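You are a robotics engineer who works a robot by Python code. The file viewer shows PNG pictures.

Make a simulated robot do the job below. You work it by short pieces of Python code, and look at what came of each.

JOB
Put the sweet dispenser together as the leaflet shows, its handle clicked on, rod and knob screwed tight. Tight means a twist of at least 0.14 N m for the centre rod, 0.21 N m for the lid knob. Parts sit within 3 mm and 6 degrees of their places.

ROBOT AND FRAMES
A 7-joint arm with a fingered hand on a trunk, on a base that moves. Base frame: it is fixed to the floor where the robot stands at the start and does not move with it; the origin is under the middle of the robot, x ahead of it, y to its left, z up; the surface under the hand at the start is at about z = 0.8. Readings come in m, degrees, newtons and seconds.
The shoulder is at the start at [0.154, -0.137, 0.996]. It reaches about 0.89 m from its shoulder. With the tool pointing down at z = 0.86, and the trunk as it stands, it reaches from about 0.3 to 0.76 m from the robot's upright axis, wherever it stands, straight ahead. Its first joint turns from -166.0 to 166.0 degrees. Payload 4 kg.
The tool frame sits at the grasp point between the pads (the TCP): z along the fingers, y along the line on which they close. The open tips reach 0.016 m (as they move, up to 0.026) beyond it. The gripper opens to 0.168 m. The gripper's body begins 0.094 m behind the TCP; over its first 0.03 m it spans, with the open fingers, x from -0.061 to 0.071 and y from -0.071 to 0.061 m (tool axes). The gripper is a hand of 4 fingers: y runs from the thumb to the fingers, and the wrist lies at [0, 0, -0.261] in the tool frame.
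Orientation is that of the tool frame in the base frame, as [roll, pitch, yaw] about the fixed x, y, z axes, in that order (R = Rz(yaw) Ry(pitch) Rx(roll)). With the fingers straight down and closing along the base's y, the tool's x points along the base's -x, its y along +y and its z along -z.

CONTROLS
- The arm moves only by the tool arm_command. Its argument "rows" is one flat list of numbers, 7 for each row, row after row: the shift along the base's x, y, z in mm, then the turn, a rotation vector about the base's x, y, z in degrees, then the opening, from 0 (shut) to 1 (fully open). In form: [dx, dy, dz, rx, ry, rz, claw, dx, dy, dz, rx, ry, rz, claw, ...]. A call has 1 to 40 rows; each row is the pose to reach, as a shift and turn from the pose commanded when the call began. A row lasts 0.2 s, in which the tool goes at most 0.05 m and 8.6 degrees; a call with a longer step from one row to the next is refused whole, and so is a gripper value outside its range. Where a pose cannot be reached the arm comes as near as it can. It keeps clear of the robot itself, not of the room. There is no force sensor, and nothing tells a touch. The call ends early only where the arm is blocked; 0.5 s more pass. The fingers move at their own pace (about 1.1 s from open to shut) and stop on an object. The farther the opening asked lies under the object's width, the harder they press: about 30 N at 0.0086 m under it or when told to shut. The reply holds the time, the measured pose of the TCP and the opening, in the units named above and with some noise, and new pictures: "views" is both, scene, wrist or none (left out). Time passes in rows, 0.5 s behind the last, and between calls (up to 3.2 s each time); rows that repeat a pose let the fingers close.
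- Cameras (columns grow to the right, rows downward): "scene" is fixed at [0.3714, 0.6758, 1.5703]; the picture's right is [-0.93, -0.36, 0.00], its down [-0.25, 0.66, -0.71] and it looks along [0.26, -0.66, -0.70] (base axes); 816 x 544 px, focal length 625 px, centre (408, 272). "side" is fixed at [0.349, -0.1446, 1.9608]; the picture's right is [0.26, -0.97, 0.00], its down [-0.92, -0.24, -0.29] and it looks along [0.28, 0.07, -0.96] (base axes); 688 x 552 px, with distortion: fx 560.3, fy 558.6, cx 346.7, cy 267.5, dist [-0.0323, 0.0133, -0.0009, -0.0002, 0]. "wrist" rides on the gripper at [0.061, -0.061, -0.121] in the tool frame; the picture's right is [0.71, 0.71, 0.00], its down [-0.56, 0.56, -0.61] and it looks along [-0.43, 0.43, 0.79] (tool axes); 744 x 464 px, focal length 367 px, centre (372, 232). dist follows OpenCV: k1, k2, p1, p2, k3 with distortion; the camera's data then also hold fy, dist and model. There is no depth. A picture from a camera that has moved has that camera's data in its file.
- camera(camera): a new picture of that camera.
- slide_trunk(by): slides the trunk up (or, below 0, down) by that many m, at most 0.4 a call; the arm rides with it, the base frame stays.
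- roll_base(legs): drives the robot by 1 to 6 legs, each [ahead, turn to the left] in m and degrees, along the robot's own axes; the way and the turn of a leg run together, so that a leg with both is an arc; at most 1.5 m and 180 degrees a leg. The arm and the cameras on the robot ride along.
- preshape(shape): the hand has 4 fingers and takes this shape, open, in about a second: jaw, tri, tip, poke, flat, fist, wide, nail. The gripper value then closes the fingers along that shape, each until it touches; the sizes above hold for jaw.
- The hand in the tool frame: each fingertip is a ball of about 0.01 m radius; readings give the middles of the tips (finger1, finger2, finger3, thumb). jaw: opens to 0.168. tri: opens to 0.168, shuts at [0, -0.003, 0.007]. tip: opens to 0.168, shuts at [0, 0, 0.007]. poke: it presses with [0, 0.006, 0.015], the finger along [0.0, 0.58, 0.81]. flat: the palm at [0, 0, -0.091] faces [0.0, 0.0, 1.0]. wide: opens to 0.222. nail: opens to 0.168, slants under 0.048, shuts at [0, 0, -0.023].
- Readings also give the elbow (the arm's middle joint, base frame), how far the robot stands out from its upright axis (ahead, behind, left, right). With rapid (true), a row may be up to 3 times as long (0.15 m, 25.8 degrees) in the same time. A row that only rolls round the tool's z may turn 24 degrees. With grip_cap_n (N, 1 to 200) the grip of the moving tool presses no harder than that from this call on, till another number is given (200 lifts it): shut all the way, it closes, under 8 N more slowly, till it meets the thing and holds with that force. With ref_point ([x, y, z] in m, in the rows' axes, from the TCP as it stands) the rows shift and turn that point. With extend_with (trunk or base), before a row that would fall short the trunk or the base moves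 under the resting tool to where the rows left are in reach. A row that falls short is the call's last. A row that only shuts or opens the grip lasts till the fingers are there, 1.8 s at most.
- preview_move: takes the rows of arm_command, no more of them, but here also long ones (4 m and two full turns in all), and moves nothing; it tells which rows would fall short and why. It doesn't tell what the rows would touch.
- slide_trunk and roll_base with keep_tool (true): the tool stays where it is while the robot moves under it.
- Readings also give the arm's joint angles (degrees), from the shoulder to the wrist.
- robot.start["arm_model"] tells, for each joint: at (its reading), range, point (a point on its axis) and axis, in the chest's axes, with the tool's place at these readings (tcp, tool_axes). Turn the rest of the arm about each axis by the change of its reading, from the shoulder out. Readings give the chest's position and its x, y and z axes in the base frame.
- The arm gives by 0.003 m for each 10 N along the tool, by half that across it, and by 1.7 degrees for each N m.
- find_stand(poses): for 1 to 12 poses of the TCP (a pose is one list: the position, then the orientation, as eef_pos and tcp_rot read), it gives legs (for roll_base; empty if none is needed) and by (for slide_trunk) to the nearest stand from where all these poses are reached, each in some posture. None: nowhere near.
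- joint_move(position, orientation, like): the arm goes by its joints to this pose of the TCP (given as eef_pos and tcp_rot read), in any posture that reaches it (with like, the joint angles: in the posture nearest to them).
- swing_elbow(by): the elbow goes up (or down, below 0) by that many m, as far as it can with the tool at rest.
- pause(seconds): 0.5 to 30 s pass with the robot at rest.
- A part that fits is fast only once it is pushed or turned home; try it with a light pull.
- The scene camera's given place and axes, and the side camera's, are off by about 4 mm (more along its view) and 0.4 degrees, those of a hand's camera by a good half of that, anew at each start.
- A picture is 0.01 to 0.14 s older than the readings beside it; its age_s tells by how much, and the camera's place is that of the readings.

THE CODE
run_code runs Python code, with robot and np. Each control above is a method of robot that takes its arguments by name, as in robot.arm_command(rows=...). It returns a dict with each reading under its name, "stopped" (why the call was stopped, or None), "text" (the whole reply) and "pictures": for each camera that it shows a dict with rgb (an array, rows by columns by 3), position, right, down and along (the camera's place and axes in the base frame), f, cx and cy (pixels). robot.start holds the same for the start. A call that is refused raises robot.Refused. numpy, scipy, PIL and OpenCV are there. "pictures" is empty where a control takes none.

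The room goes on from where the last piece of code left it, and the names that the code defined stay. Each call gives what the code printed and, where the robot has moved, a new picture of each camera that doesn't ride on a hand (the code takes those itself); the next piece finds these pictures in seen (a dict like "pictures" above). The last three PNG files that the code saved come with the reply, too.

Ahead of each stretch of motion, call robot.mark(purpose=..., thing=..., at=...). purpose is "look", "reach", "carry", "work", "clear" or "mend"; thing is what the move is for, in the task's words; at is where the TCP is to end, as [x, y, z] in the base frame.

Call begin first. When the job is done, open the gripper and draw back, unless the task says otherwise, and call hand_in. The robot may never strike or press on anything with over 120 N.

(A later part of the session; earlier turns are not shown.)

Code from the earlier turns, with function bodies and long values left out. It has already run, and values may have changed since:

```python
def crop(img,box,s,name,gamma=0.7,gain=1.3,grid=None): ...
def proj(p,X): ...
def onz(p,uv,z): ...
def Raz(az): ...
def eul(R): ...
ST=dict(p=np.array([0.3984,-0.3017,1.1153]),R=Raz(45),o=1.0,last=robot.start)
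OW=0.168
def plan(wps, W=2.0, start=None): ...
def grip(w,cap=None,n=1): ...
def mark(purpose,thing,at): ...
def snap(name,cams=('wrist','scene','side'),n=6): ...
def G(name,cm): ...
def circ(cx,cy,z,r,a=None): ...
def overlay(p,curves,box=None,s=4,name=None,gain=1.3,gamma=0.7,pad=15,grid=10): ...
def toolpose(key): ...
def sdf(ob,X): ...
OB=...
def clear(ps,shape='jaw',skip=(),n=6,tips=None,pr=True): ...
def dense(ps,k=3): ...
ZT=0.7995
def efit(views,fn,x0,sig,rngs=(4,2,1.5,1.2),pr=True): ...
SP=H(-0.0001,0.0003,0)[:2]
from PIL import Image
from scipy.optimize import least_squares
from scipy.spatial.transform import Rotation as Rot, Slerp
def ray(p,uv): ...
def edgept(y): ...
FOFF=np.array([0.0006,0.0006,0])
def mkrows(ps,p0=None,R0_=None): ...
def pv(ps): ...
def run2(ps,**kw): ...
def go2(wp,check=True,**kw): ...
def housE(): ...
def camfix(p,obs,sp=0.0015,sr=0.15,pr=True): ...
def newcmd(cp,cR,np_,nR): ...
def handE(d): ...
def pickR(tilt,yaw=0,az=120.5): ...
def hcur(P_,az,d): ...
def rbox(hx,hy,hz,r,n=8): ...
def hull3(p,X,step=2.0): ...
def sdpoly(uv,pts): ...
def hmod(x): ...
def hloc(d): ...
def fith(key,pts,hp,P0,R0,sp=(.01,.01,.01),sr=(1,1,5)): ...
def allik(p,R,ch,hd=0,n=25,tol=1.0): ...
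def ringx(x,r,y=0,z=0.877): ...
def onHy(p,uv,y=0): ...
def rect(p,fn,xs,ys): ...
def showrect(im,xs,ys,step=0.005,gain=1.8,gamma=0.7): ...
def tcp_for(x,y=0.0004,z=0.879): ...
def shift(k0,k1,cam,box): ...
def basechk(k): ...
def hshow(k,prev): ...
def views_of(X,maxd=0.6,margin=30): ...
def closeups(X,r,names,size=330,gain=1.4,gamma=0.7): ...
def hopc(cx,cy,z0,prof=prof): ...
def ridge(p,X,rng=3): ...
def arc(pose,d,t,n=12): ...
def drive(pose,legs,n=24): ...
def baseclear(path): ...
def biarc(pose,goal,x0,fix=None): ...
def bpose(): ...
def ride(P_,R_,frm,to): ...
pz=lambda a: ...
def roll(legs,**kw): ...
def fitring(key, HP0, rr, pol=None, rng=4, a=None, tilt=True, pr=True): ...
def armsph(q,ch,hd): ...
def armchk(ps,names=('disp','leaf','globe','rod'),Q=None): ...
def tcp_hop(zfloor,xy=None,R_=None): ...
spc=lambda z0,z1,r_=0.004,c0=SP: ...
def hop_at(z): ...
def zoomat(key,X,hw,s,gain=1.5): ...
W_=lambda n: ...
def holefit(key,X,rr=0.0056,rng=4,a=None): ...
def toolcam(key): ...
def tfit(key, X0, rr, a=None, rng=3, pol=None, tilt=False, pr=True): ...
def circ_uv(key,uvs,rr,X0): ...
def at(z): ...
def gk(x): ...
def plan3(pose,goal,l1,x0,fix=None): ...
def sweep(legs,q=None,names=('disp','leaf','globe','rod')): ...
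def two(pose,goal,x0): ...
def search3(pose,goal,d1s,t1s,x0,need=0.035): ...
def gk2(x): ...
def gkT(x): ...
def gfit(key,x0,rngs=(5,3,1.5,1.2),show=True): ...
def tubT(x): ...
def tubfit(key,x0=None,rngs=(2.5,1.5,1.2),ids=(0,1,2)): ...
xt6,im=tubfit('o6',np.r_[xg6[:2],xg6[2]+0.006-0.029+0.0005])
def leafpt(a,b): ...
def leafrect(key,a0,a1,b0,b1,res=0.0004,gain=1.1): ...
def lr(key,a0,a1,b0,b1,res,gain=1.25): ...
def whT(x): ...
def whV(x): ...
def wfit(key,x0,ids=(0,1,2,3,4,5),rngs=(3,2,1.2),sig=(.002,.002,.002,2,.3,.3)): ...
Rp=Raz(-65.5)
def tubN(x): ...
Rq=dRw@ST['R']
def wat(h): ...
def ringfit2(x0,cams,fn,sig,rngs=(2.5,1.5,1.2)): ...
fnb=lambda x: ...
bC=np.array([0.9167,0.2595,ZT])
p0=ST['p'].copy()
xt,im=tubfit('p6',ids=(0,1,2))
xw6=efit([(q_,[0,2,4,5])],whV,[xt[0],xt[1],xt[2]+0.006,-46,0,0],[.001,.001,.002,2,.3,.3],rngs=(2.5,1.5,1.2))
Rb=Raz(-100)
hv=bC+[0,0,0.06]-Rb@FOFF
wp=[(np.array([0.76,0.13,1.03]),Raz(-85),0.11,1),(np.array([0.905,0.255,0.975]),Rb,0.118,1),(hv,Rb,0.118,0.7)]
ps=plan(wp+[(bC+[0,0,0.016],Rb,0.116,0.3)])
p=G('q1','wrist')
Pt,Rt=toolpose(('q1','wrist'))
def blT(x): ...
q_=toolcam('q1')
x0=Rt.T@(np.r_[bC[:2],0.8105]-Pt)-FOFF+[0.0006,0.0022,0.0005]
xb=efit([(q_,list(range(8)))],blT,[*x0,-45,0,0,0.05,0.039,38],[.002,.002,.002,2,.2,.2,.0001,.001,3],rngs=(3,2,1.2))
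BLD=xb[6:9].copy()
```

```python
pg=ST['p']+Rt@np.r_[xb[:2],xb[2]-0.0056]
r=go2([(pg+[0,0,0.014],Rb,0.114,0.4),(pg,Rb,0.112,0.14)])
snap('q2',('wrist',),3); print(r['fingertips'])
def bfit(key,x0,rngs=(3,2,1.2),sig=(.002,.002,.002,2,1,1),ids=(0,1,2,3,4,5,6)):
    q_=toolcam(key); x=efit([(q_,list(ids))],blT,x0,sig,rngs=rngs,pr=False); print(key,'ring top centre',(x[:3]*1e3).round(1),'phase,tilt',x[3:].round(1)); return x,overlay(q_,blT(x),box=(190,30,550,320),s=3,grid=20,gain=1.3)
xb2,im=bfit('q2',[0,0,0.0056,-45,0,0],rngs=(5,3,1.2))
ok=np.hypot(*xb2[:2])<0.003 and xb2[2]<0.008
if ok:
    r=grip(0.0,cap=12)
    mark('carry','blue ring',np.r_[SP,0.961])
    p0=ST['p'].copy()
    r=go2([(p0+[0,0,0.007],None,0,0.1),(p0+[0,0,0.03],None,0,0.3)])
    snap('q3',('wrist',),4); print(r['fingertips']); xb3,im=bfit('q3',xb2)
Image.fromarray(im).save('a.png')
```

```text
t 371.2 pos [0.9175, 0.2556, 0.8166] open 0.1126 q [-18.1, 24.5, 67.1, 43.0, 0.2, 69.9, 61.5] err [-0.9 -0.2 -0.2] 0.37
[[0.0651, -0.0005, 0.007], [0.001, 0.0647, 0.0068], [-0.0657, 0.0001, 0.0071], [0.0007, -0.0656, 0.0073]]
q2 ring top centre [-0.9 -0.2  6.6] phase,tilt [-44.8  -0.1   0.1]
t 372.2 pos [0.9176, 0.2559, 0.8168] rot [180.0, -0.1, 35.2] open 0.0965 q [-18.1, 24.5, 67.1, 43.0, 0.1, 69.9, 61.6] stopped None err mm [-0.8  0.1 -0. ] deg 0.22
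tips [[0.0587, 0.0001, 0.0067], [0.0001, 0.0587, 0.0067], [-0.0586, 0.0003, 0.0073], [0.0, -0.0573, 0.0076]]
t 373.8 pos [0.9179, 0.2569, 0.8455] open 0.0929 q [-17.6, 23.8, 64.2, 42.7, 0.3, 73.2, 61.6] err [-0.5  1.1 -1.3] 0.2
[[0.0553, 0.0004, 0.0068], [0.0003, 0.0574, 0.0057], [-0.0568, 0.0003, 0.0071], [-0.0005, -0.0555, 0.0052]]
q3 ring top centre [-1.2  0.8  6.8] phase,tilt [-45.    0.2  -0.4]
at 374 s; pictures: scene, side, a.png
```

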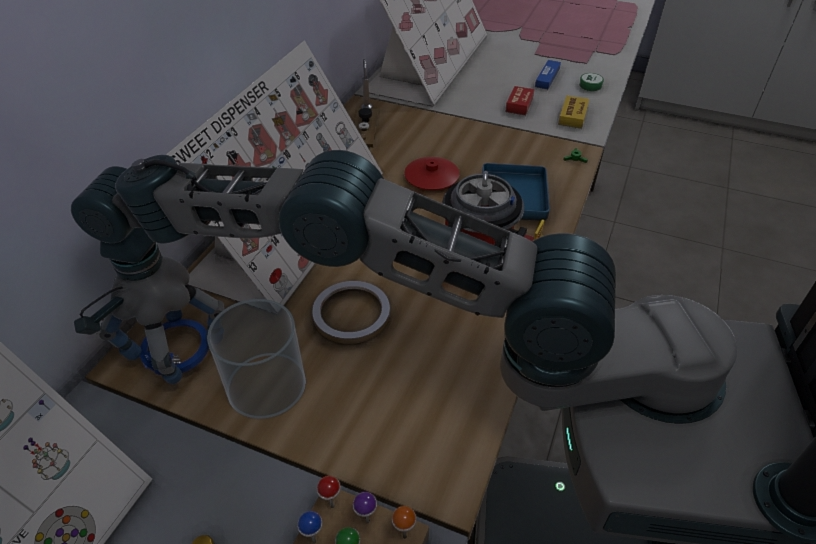

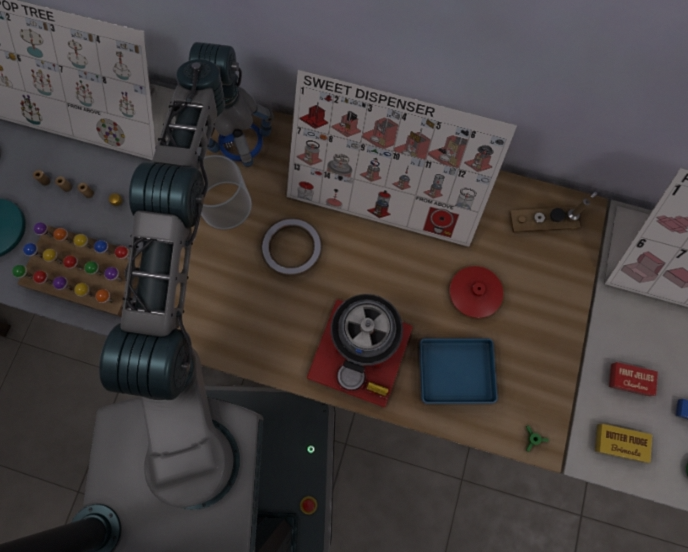

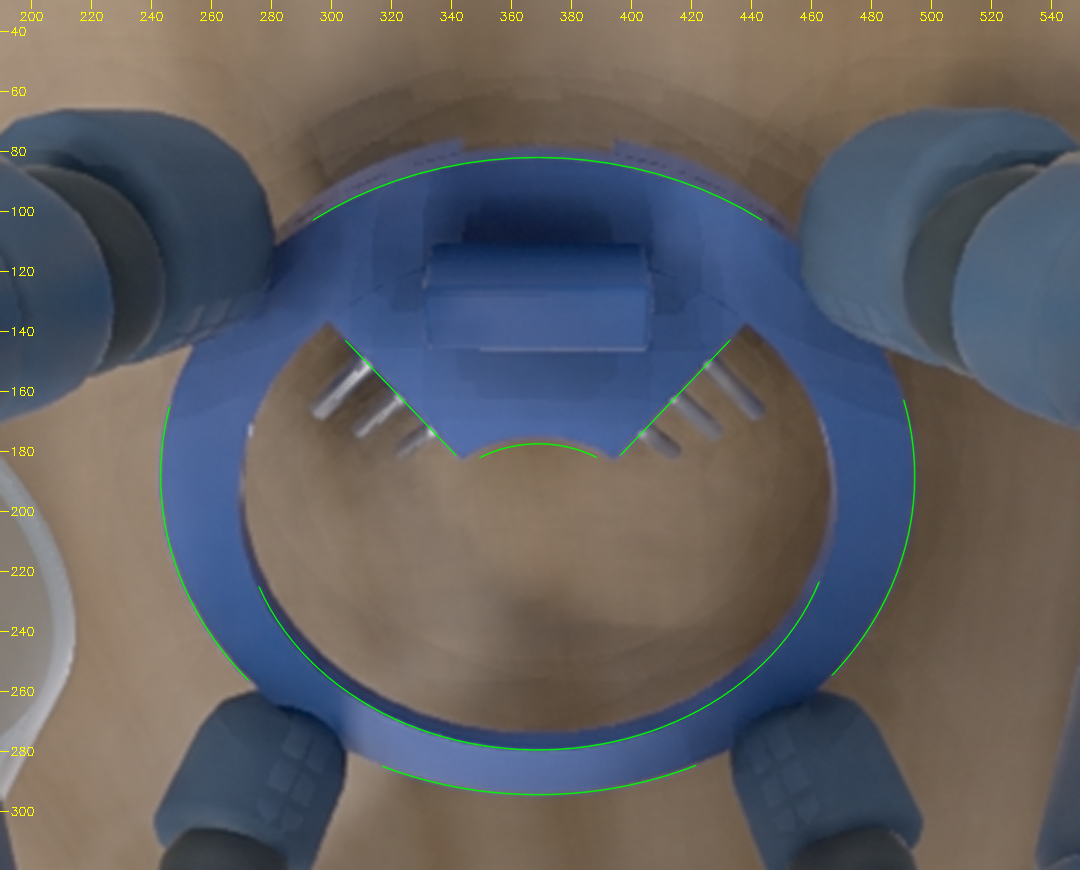

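```python
q6=toolcam('o6'); kc=onz(q6,(362.7,99),xt6[2]+0.001)-xt6; Pt6,Rt6=toolpose(('o6','wrist')); kw=Rt6@kc; keyb=np.degrees(np.arctan2(kw[1],kw[0]))%360; print('key bearing',keyb,np.hypot(*kw[:2]))
HPb=np.r_[xb3[:2],xb3[2]+0.011]+FOFF; Rp=Raz(keyb-180)
hv=np.r_[SP,1.005]-Rp@HPb+np.array([0,-0.001,0]); p0=ST['p'].copy()
wp=[(np.array([0.912,0.255,0.975]),Rb,0,0.6),(np.array([0.76,0.12,1.025]),Raz(-62),0,0.7),(np.array([0.60,-0.075,1.026]),Raz(-15),0,0.7),(hv,Rp,0,0.5),(hv+[0,0,-0.033],Rp,0,0.35)]
ps=plan(wp); armchk(ps); clear(dense(ps),n=4,tips=np.array(r['fingertips']),skip=('blue',))
rp=np.vstack([circ(0,0,0.018,rr,np.arange(0,360,10)) for rr in(0.05,0.04)]+[circ(0,0,0.012,rr,-45+np.arange(-38,39,10)) for rr in(0.016,0.028)])
print('ring clear',{n:round(min((sdf(OB[n],p_+rp@R_.T)).min() for p_,R_,o_ in dense(ps)),3) for n in('spindle','tub','globe','leaf')})
r=go2(wp)
snap('q4',n=5); xb4,im=bfit('q4',xb3); Image.fromarray(im).save('a.png')
```

```text
key bearing 176.06128886299135 0.049000139227790424
arm: {'disp': (157, 27, 5), 'leaf': (373, 27, 15), 'globe': (257, 27, 5), 'rod': (538, 27, 15)} ik err 0.0 margin [140.  61.  54.  32.  83.  26.  70.] end [   1.   74.   -1.  115.   -0.   66. -102.]
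clear: tub 22.1(r83,f0), globe 23.0(r5,f2), spindle 23.8(r66,f3), step 31.6(r83,f2)
ring clear {'spindle': np.float64(0.012), 'tub': np.float64(0.02), 'globe': np.float64(0.036), 'leaf': np.float64(0.055)}
t 379.8 pos [0.5537, -0.1269, 0.9873] open 0.0928 q [10.6, 62.0, -6.0, 121.4, -0.4, 64.9, -100.1] err [ 0.2  1.6 -2.5] 0.23
q4 ring top centre [-1.4  1.   7. ] phase,tilt [-44.8   0.3  -0.3]
at 380 s; pictures: scene, side, a.png
```

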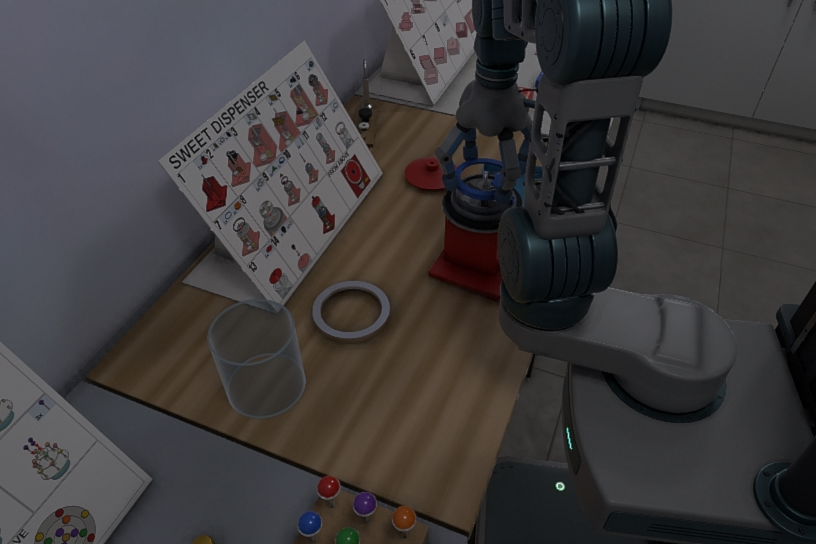

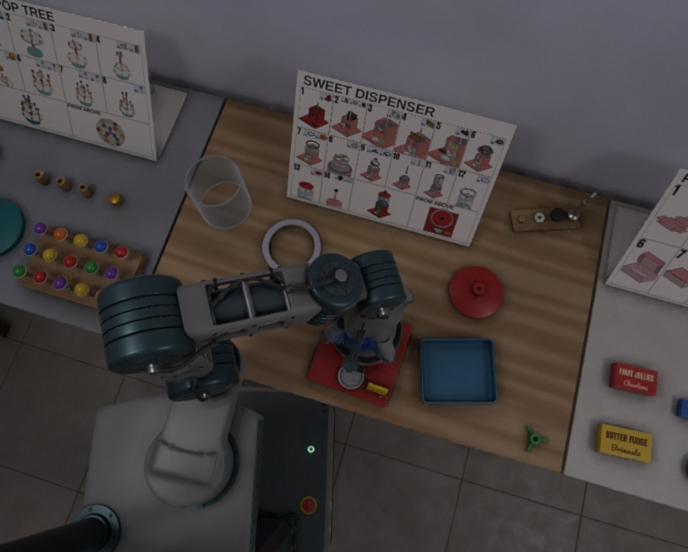

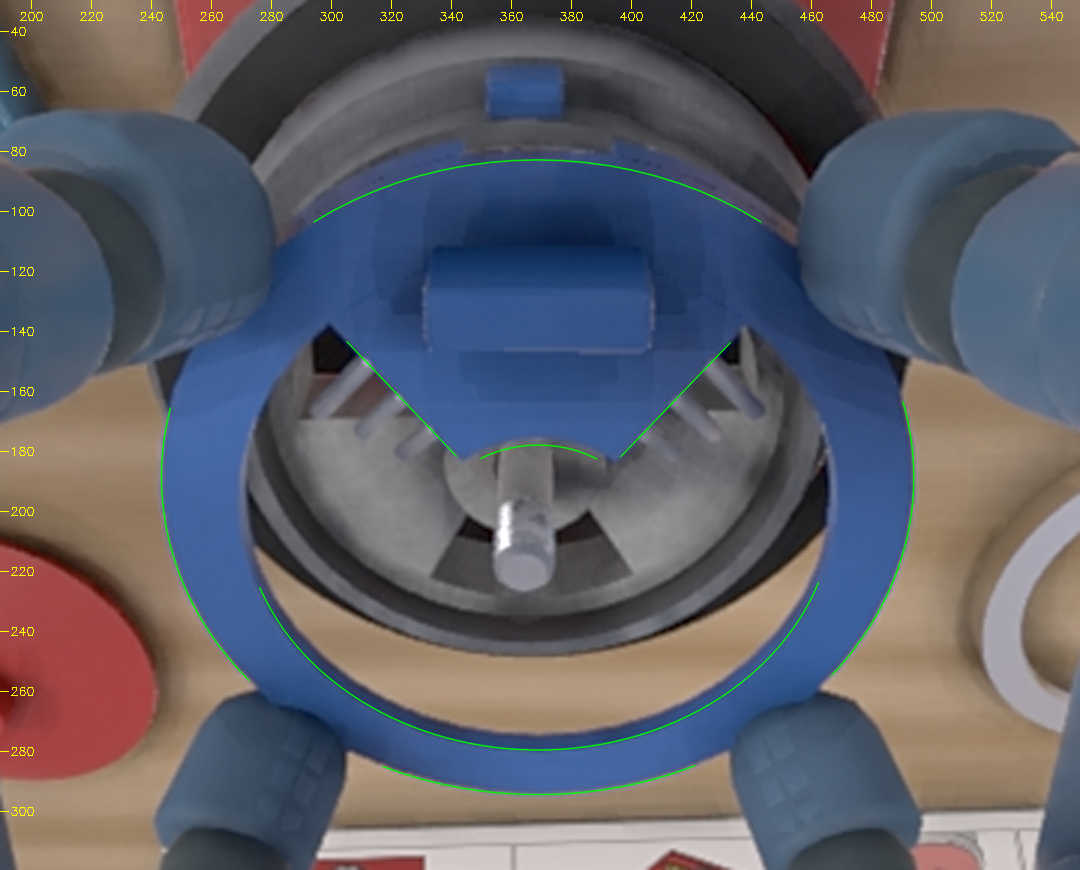

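```python
q_=toolcam('q4'); Pt,Rt=toolpose(('q4','wrist')); x0=Rt.T@(np.r_[SP,0.9515]-Pt)-FOFF; print((x0*1e3).round(1))
fn=lambda x:[circ(*x,0.043,135+np.arange(-55,56,3)),circ(*x,0.046,135+np.arange(-40,41,3)),circ(*x,0.046,-45+np.arange(10,36,2)),circ(*x,0.046,-45-np.arange(10,36,2)),circ(*x,0.043,-45+np.arange(-9,10,2))]
xt=efit([(q_,[0,1,2,3,4])],fn,x0+[-0.0005,-0.0003,0],[.003,.003,.003],rngs=(2.2,1.5,1.2)); print('tub',(xt*1e3).round(1),'tip',(onz(q_,(364.2,219),xt[2]-0.0365)*1e3).round(1))
kc=onz(q_,(364.6,64),xt[2]+0.001)-xt; print('key phase',np.degrees(np.arctan2(kc[1],kc[0])))
nc=onz(q_,(369.3,77),xb4[2]+0.011)-xb4[:3]; print('notch phase',np.degrees(np.arctan2(nc[1],nc[0])))
overlay(q_,fn(xt),box=(260,35,480,260),s=4.5,name='a.png',grid=10,gain=1.4);
```

```text
[-3.3  0.5 36.5]
efit med px 0.34 [(0, 16, 0.3), (1, 25, -0.1), (2, 8, 0.0), (3, 12, 0.1), (4, 10, 0.5)]
tub [-4.7 -0.  38.4] tip [-3.2  0.2  1.9]
key phase -43.652898033268585
notch phase -44.84404939872547
at 380 s; pictures: a.png
```

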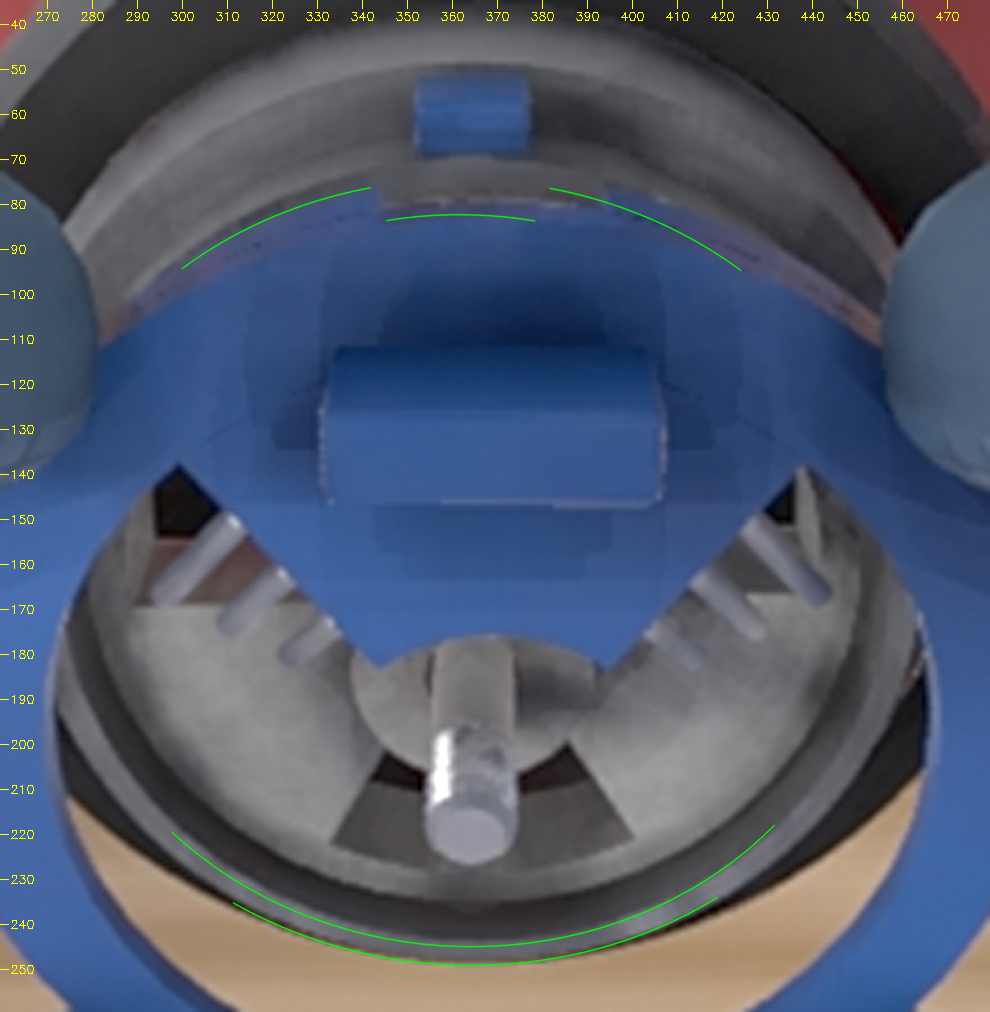

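```python
fn=lambda x:[circ(*x,0.043,135+np.arange(-70,71,3)),circ(*x,0.046,135+np.arange(-50,51,3)),circ(*x,0.046,-45+np.arange(10,22,1)),circ(*x,0.046,-45-np.arange(10,22,1))]
xt=efit([(q_,[0,1,2,3])],fn,[-0.0025,-0.0003,0.0365],[.001,.001,.002],rngs=(1.6,1.2,1.2)); print('tub',(xt*1e3).round(1),'tip',(onz(q_,(364.2,219),xt[2]-0.0365)*1e3).round(1))
kc=onz(q_,(364.6,64),xt[2]+0.001)-xt; kph=np.degrees(np.arctan2(kc[1],kc[0])); print('key phase',kph,np.hypot(*kc[:2]))
overlay(q_,fn(xt),box=(260,35,480,260),s=4.5,name='a.png',grid=10,gain=1.4);
```

```text
efit med px 0.15 [(0, 47, 0.1), (1, 25, -0.4), (2, 6, 0.1), (3, 12, -0.0)]
tub [-2.6 -0.8 36.9] tip [-2.4 -0.6  0.4]
key phase -44.707183096634445 0.04799398700447808
at 380 s; pictures: a.png
```

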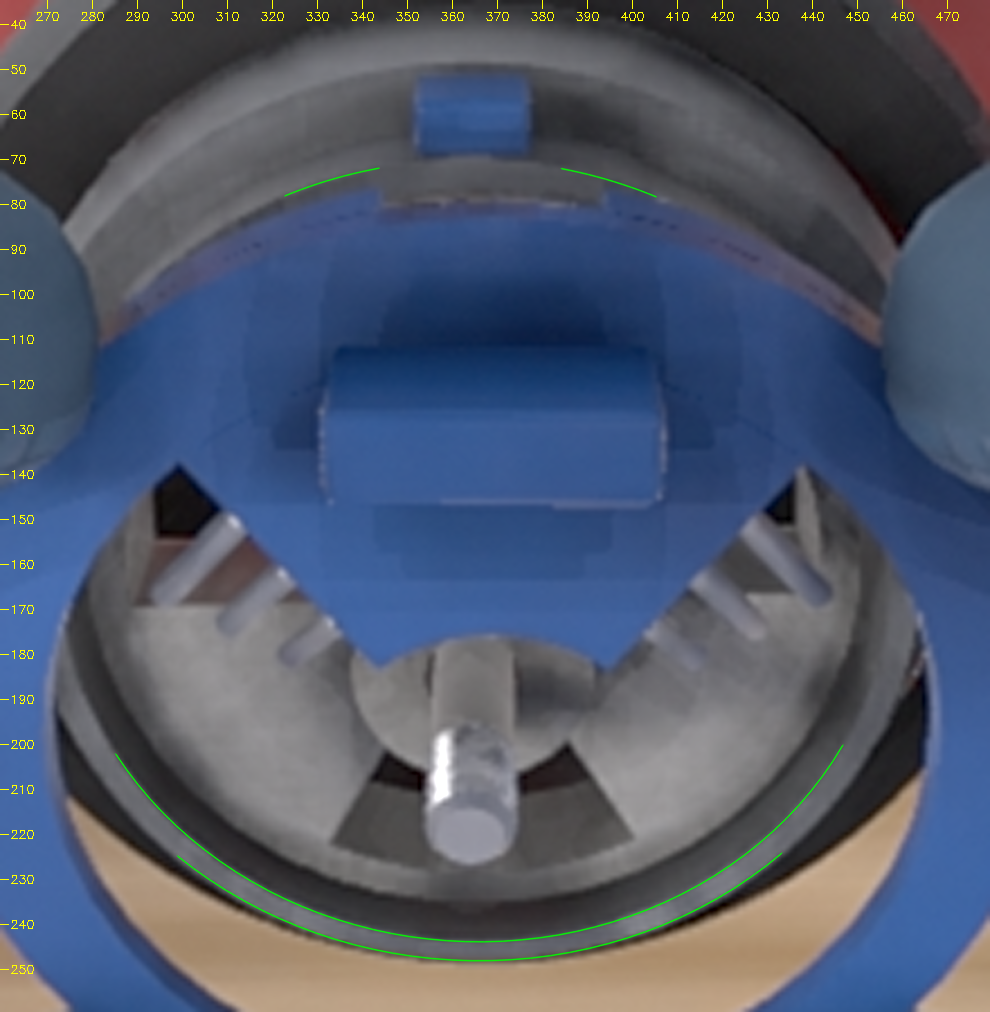

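```python
dl=Rt@np.r_[xt[:2]-xb4[:2],0]; p5=ST['p'].copy()
r=go2([(p5+dl+[0,0,-0.014],Rp,0,0.2),(p5+dl+[0,0,-0.0262],Rp,0,0.06)])
snap('q5',n=5); print(r['fingertips']); xb5,im=bfit('q5',xb4); Image.fromarray(im).save('a.png')
q_=toolcam('q5'); Pt5,Rt5=toolpose(('q5','wrist')); x0=Rt5.T@(np.r_[SP,0.9285]-Pt5)-FOFF
fg=lambda x:[circ(*x,0.0553,-45+np.arange(-28,29,2)),circ(*x,0.065,-45+np.arange(-28,29,2))]
print('fk gasket top',(x0*1e3).round(1))
crop(G('q5','scene')['rgb'],(440,160,520,235),10,'b.png',gamma=0.6,gain=2.2,grid=10);
```

```text
t 382.1 pos [0.552, -0.1301, 0.9657] open 0.0889 q [10.9, 62.3, -4.0, 124.2, -0.6, 59.9, -100.5] err [-0.9  0.4  2.1] 0.32
[[0.0542, -0.0008, 0.0066], [0.0, 0.055, 0.006], [-0.0547, -0.0001, 0.0076], [-0.0005, -0.0531, 0.006]]
q5 ring top centre [-1.3  0.4  6.6] phase,tilt [-45.   -3.1   1. ]
fk gasket top [ 0.1  1.9 37.3]
at 382 s; pictures: scene, side, a.png, b.png
```

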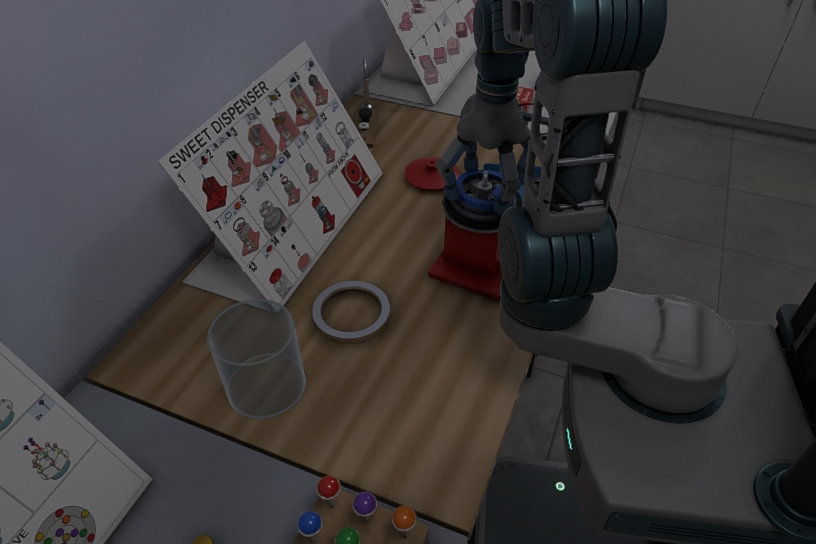

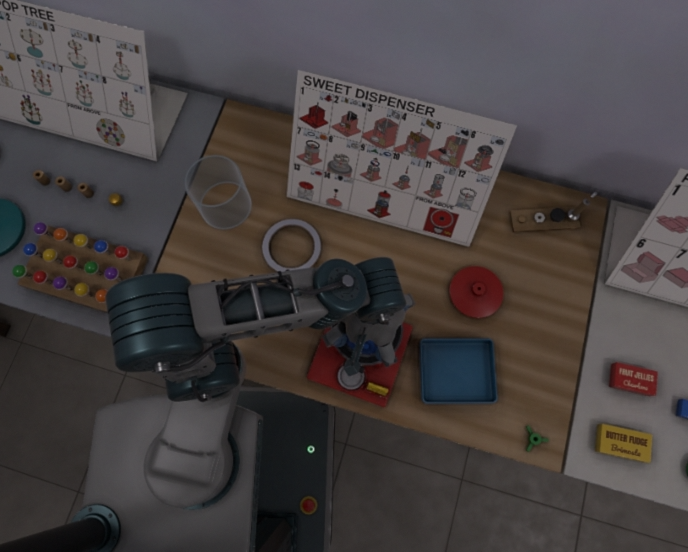

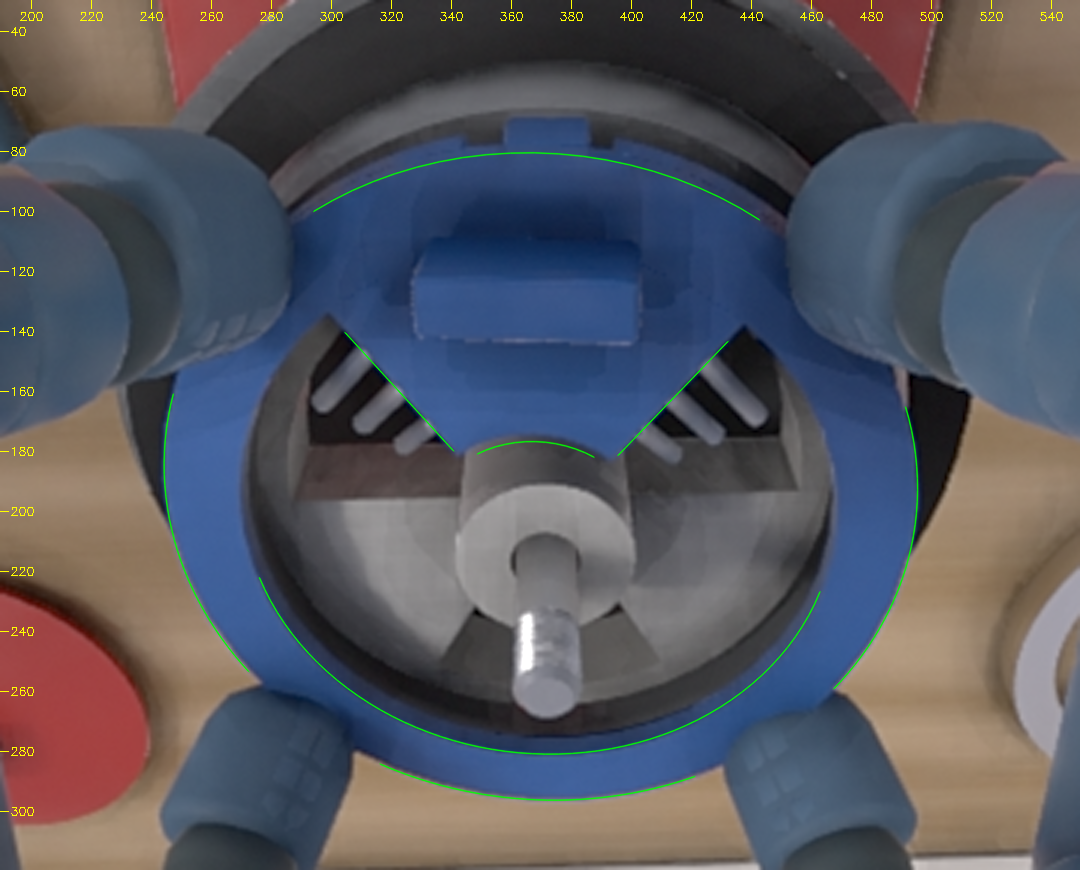

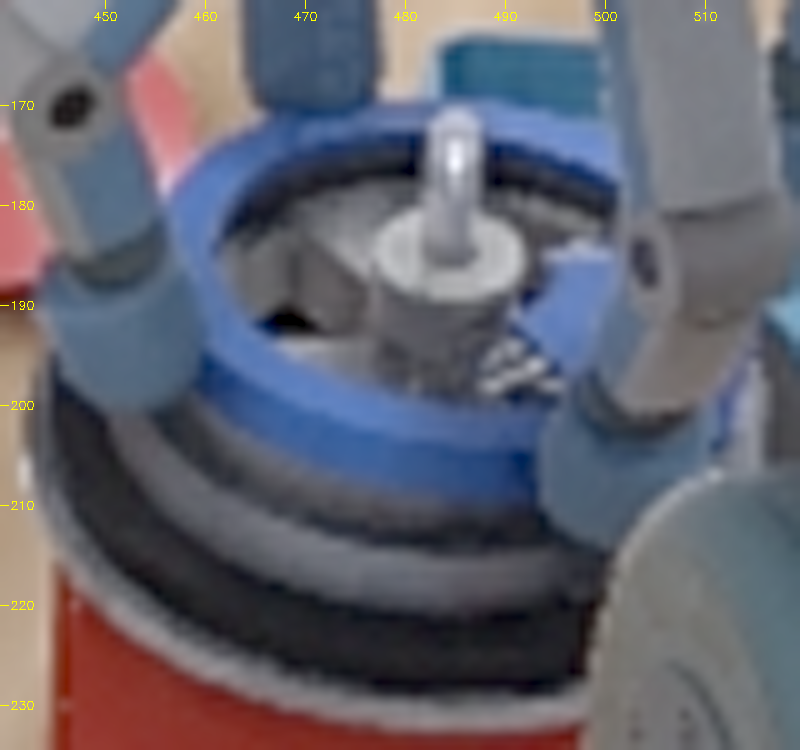

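```python
fh=lambda x:[circ(*x,0.012,np.r_[np.arange(-135,110,5),np.arange(160,226,5)]),circ(x[0],x[1],x[2]-0.0265,0.003,np.arange(0,360,15)),circ(x[0],x[1],x[2]+0.033,0.065,-45+np.arange(-40,-18,2)),circ(x[0],x[1],x[2]+0.033,0.065,-45+np.arange(18,40,2)),circ(x[0],x[1],x[2]+0.0205,0.052,-45+np.arange(-28,29,2))]
xh=efit([(q_,[0,1,4])],fh,[0.0,0.001,0.0043],[.002,.002,.002],rngs=(3,1.5,1.2)); print('hub top',(xh*1e3).round(1),'rim z',(xh[2]+0.010)*1e3)
# the step's top edge is part of the hopper itself
xs_=efit([(q_,[0])],lambda x:[circ(x[0],x[1],x[2],0.052,-45+np.arange(-32,33,2))],[xh[0],xh[1],xh[2]+0.0205],[.002,.002,.0003],rngs=(2,1.2)); print('step',(xs_*1e3).round(1))
kc=onz(q_,(372.2,70),xh[2]+0.0205); print('key foot',(kc*1e3).round(1))
overlay(q_,fh(xh),box=(260,20,480,290),s=4,name='a.png',grid=10,gain=1.4);
```

```text
efit med px 0.3 [(0, 20, -0.1), (1, 7, -0.1), (4, 2, -0.1)]
hub top [-0.5  1.4  4.2] rim z 14.18601624524718
efit med px 0.17 [(0, 2, -0.0)]
step [-0.5  1.1 24.7]
key foot [ 34.4 -33.2  24.7]
at 382 s; pictures: a.png
```

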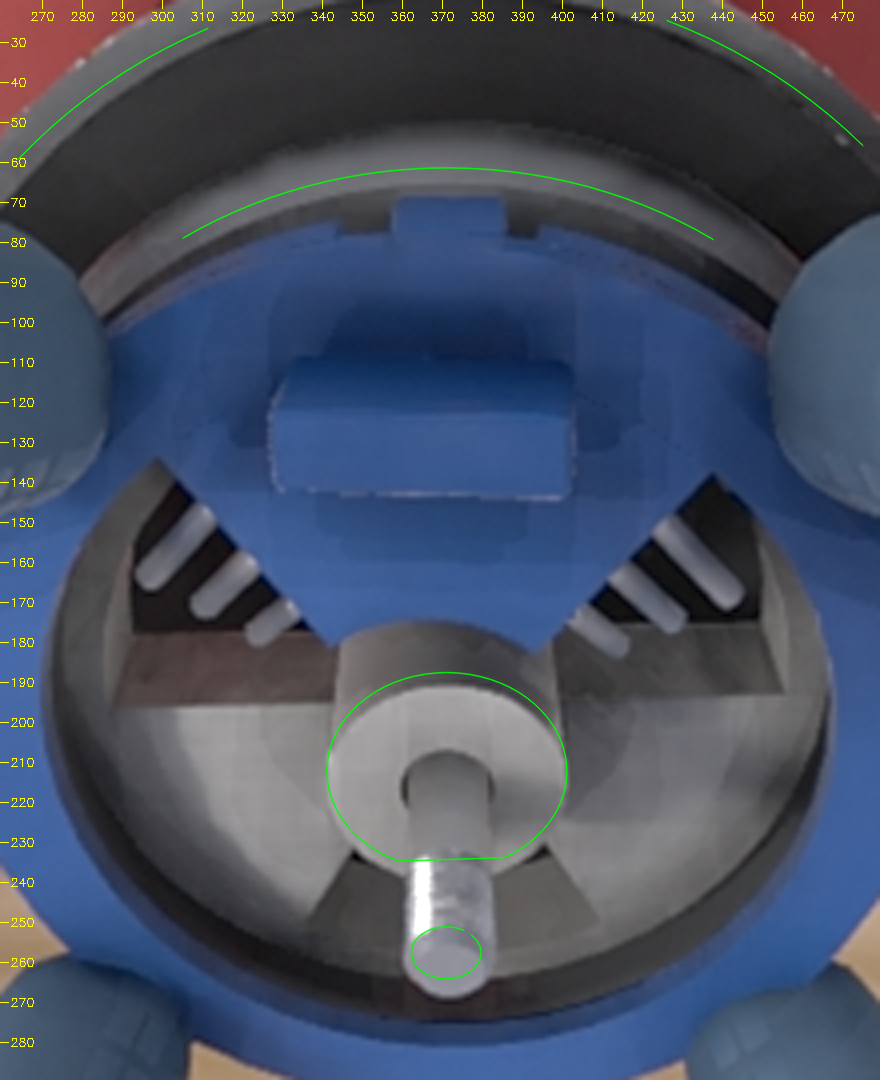

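```python
# calibrate feature heights/radii on o6 and p6 (tub rim known there)
q6=toolcam('o6'); 
def zon(q,uv,xy):
    d=ray(q,uv); o=np.array(q['position']); t=((np.array(xy)-o[:2])@d[:2])/(d[:2]@d[:2]); return (o+d*t)[2]
print('tip above rim o6',(xt6[2]-zon(q6,(363.3,313),xt6[:2]))*1e3,'step edge r o6',np.hypot(*(onz(q6,(364,80.5),xt6[2]+0.011)-xt6)[:2]))
qp=toolcam('p6'); xtp,_=tubfit('p6'); print('tip above rim p6',(xtp[2]-zon(qp,(369.8,168.3),xtp[:2]))*1e3,'hub',(xtp[2]-zon(qp,(369.7,144),xtp[:2]))*1e3)
def f(x):
    return np.r_[proj(q_,np.array([x+[0,0,-0.0365]]))[0]-(371.8,260.7),proj(q_,np.array([x+[0,0,-0.010]]))[0]-(371.5,216.5),(np.hypot(*(onz(q_,(371.5,65.5),x[2]+0.011)-x)[:2])-0.0515)*2500]
s=least_squares(f,[0,0.001,0.014],x_scale=1e-3); print((s.x*1e3).round(1),s.fun.round(1)); xa=s.x
Rr=Rot.from_rotvec(np.radians([xb5[4],xb5[5],0])).as_matrix(); sk=xb5[:3]+Rr@[0,0,0.011]; print('skirt bottom centre',(sk*1e3).round(1),'skirt bottom z range',(sk[2]-0.05*np.hypot(*np.radians(xb5[4:])))*1e3,(sk[2]+0.05*np.hypot(*np.radians(xb5[4:])))*1e3)
```

```text
tip above rim o6 36.162057220856255 step edge r o6 0.051319509981275505
efit med px 0.25 [(0, 70, 0.3), (1, 37, -0.2), (2, 43, -0.2)]
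p6 tub rim centre in tool [ 0.1 -0.8 75.6] H [-0.0021  0.0001  0.9526]
tip above rim p6 36.9776453527293 hub 10.010966995419396
[-0.9  2.1 13.5] [-0.2  0.2  0.2 -0.3  0.1]
skirt bottom centre [-1.1  1.  17.6] skirt bottom z range 14.778766639781384 20.44981668880821
at 382 s; pictures: none, as the robot has not moved
```

```python
mark('mend','blue ring',ST['p'])
p5=ST['p'].copy(); dl=Rt5@np.array([0.0003,0.0015,0])
r=go2([(p5+dl*0.7+[0,0,0.0025],Rp,0,0.05),(p5+dl+[0,0,0.002],Rp,0,0.03),(p5+dl+[0,0,-0.0005],Rp,0,0.04)])
snap('q6',n=5); print(r['fingertips']); xb6,im=bfit('q6',xb5,sig=(.002,.002,.002,2,3,3),rngs=(4,2,1.2)); Image.fromarray(im).save('a.png')
crop(G('q6','scene')['rgb'],(440,160,520,235),10,'b.png',gamma=0.6,gain=2.2,grid=10);
```

```text
t 383.5 pos [0.5524, -0.1312, 0.9685] open 0.0821 q [10.1, 62.2, -4.9, 124.6, 0.7, 59.3, -100.6] err [-1.5 -1.9  5.4] 0.99
[[0.0525, 0.0, 0.007], [0.0001, 0.053, 0.0055], [-0.0486, 0.0003, 0.0065], [0.0003, -0.0475, 0.0059]]
q6 ring top centre [-1.9 -0.7  9.3] phase,tilt [-44.6  -3.9   3.8]
at 384 s; pictures: scene, side, a.png, b.png
```

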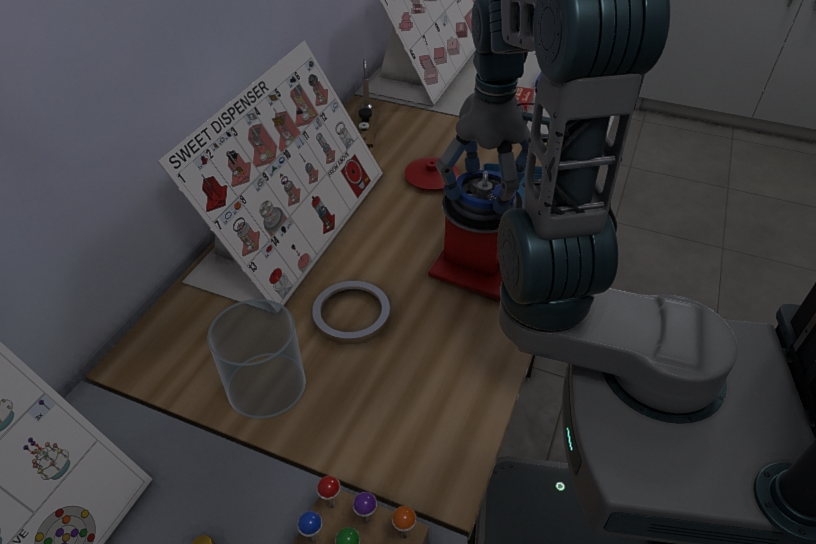

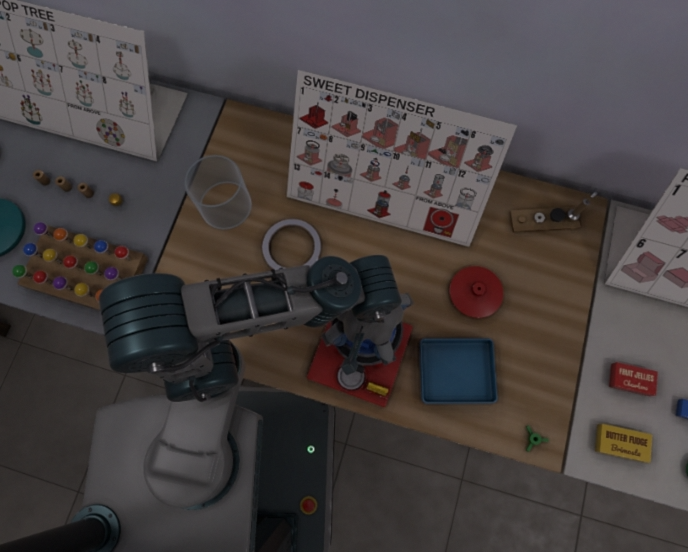

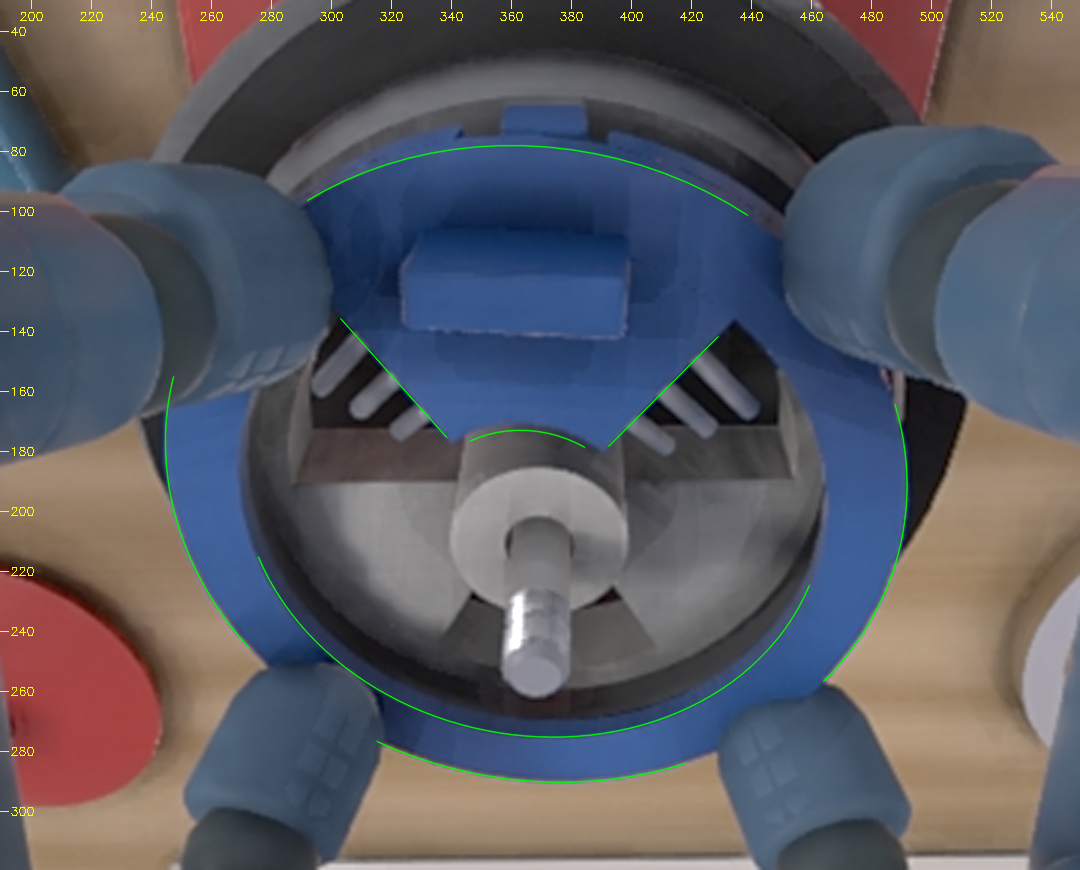

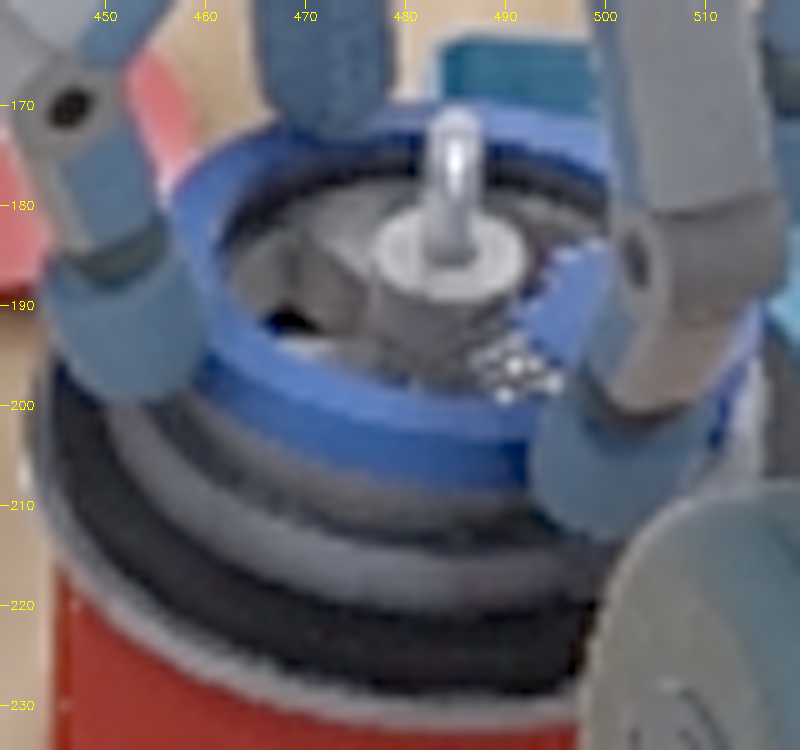

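```python
p6=ST['p'].copy()
r=run2([(p6+[0,0,0.004],Rp,0.112/OW),(p6+[0,0,0.004],Rp,0.112/OW),(p6+[0,0,0.004],Rp,0.112/OW)])
snap('q7',n=5); print(r['fingertips']); xb7,im=bfit('q7',xb6,sig=(.003,.003,.003,3,4,4),rngs=(6,4,2,1.2)); Image.fromarray(im).save('a.png')
crop(G('q7','scene')['rgb'],(440,160,520,235),10,'b.png',gamma=0.6,gain=2.2,grid=10);
```

```text
t 384.6 pos [0.5532, -0.1294, 0.9654] open 0.1182 q [10.6, 62.1, -4.3, 124.2, 0.1, 60.0, -100.5] err [-0.7 -0.1 -1.7] 0.11
[[0.0661, -0.0003, 0.0064], [0.0002, 0.0659, 0.0069], [-0.0715, -0.0005, 0.0057], [0.0005, -0.0699, 0.006]]
q7 ring top centre [-2.  -1.2  7.2] phase,tilt [-47.1  -4.3   1.4]
at 385 s; pictures: scene, side, a.png, b.png
```

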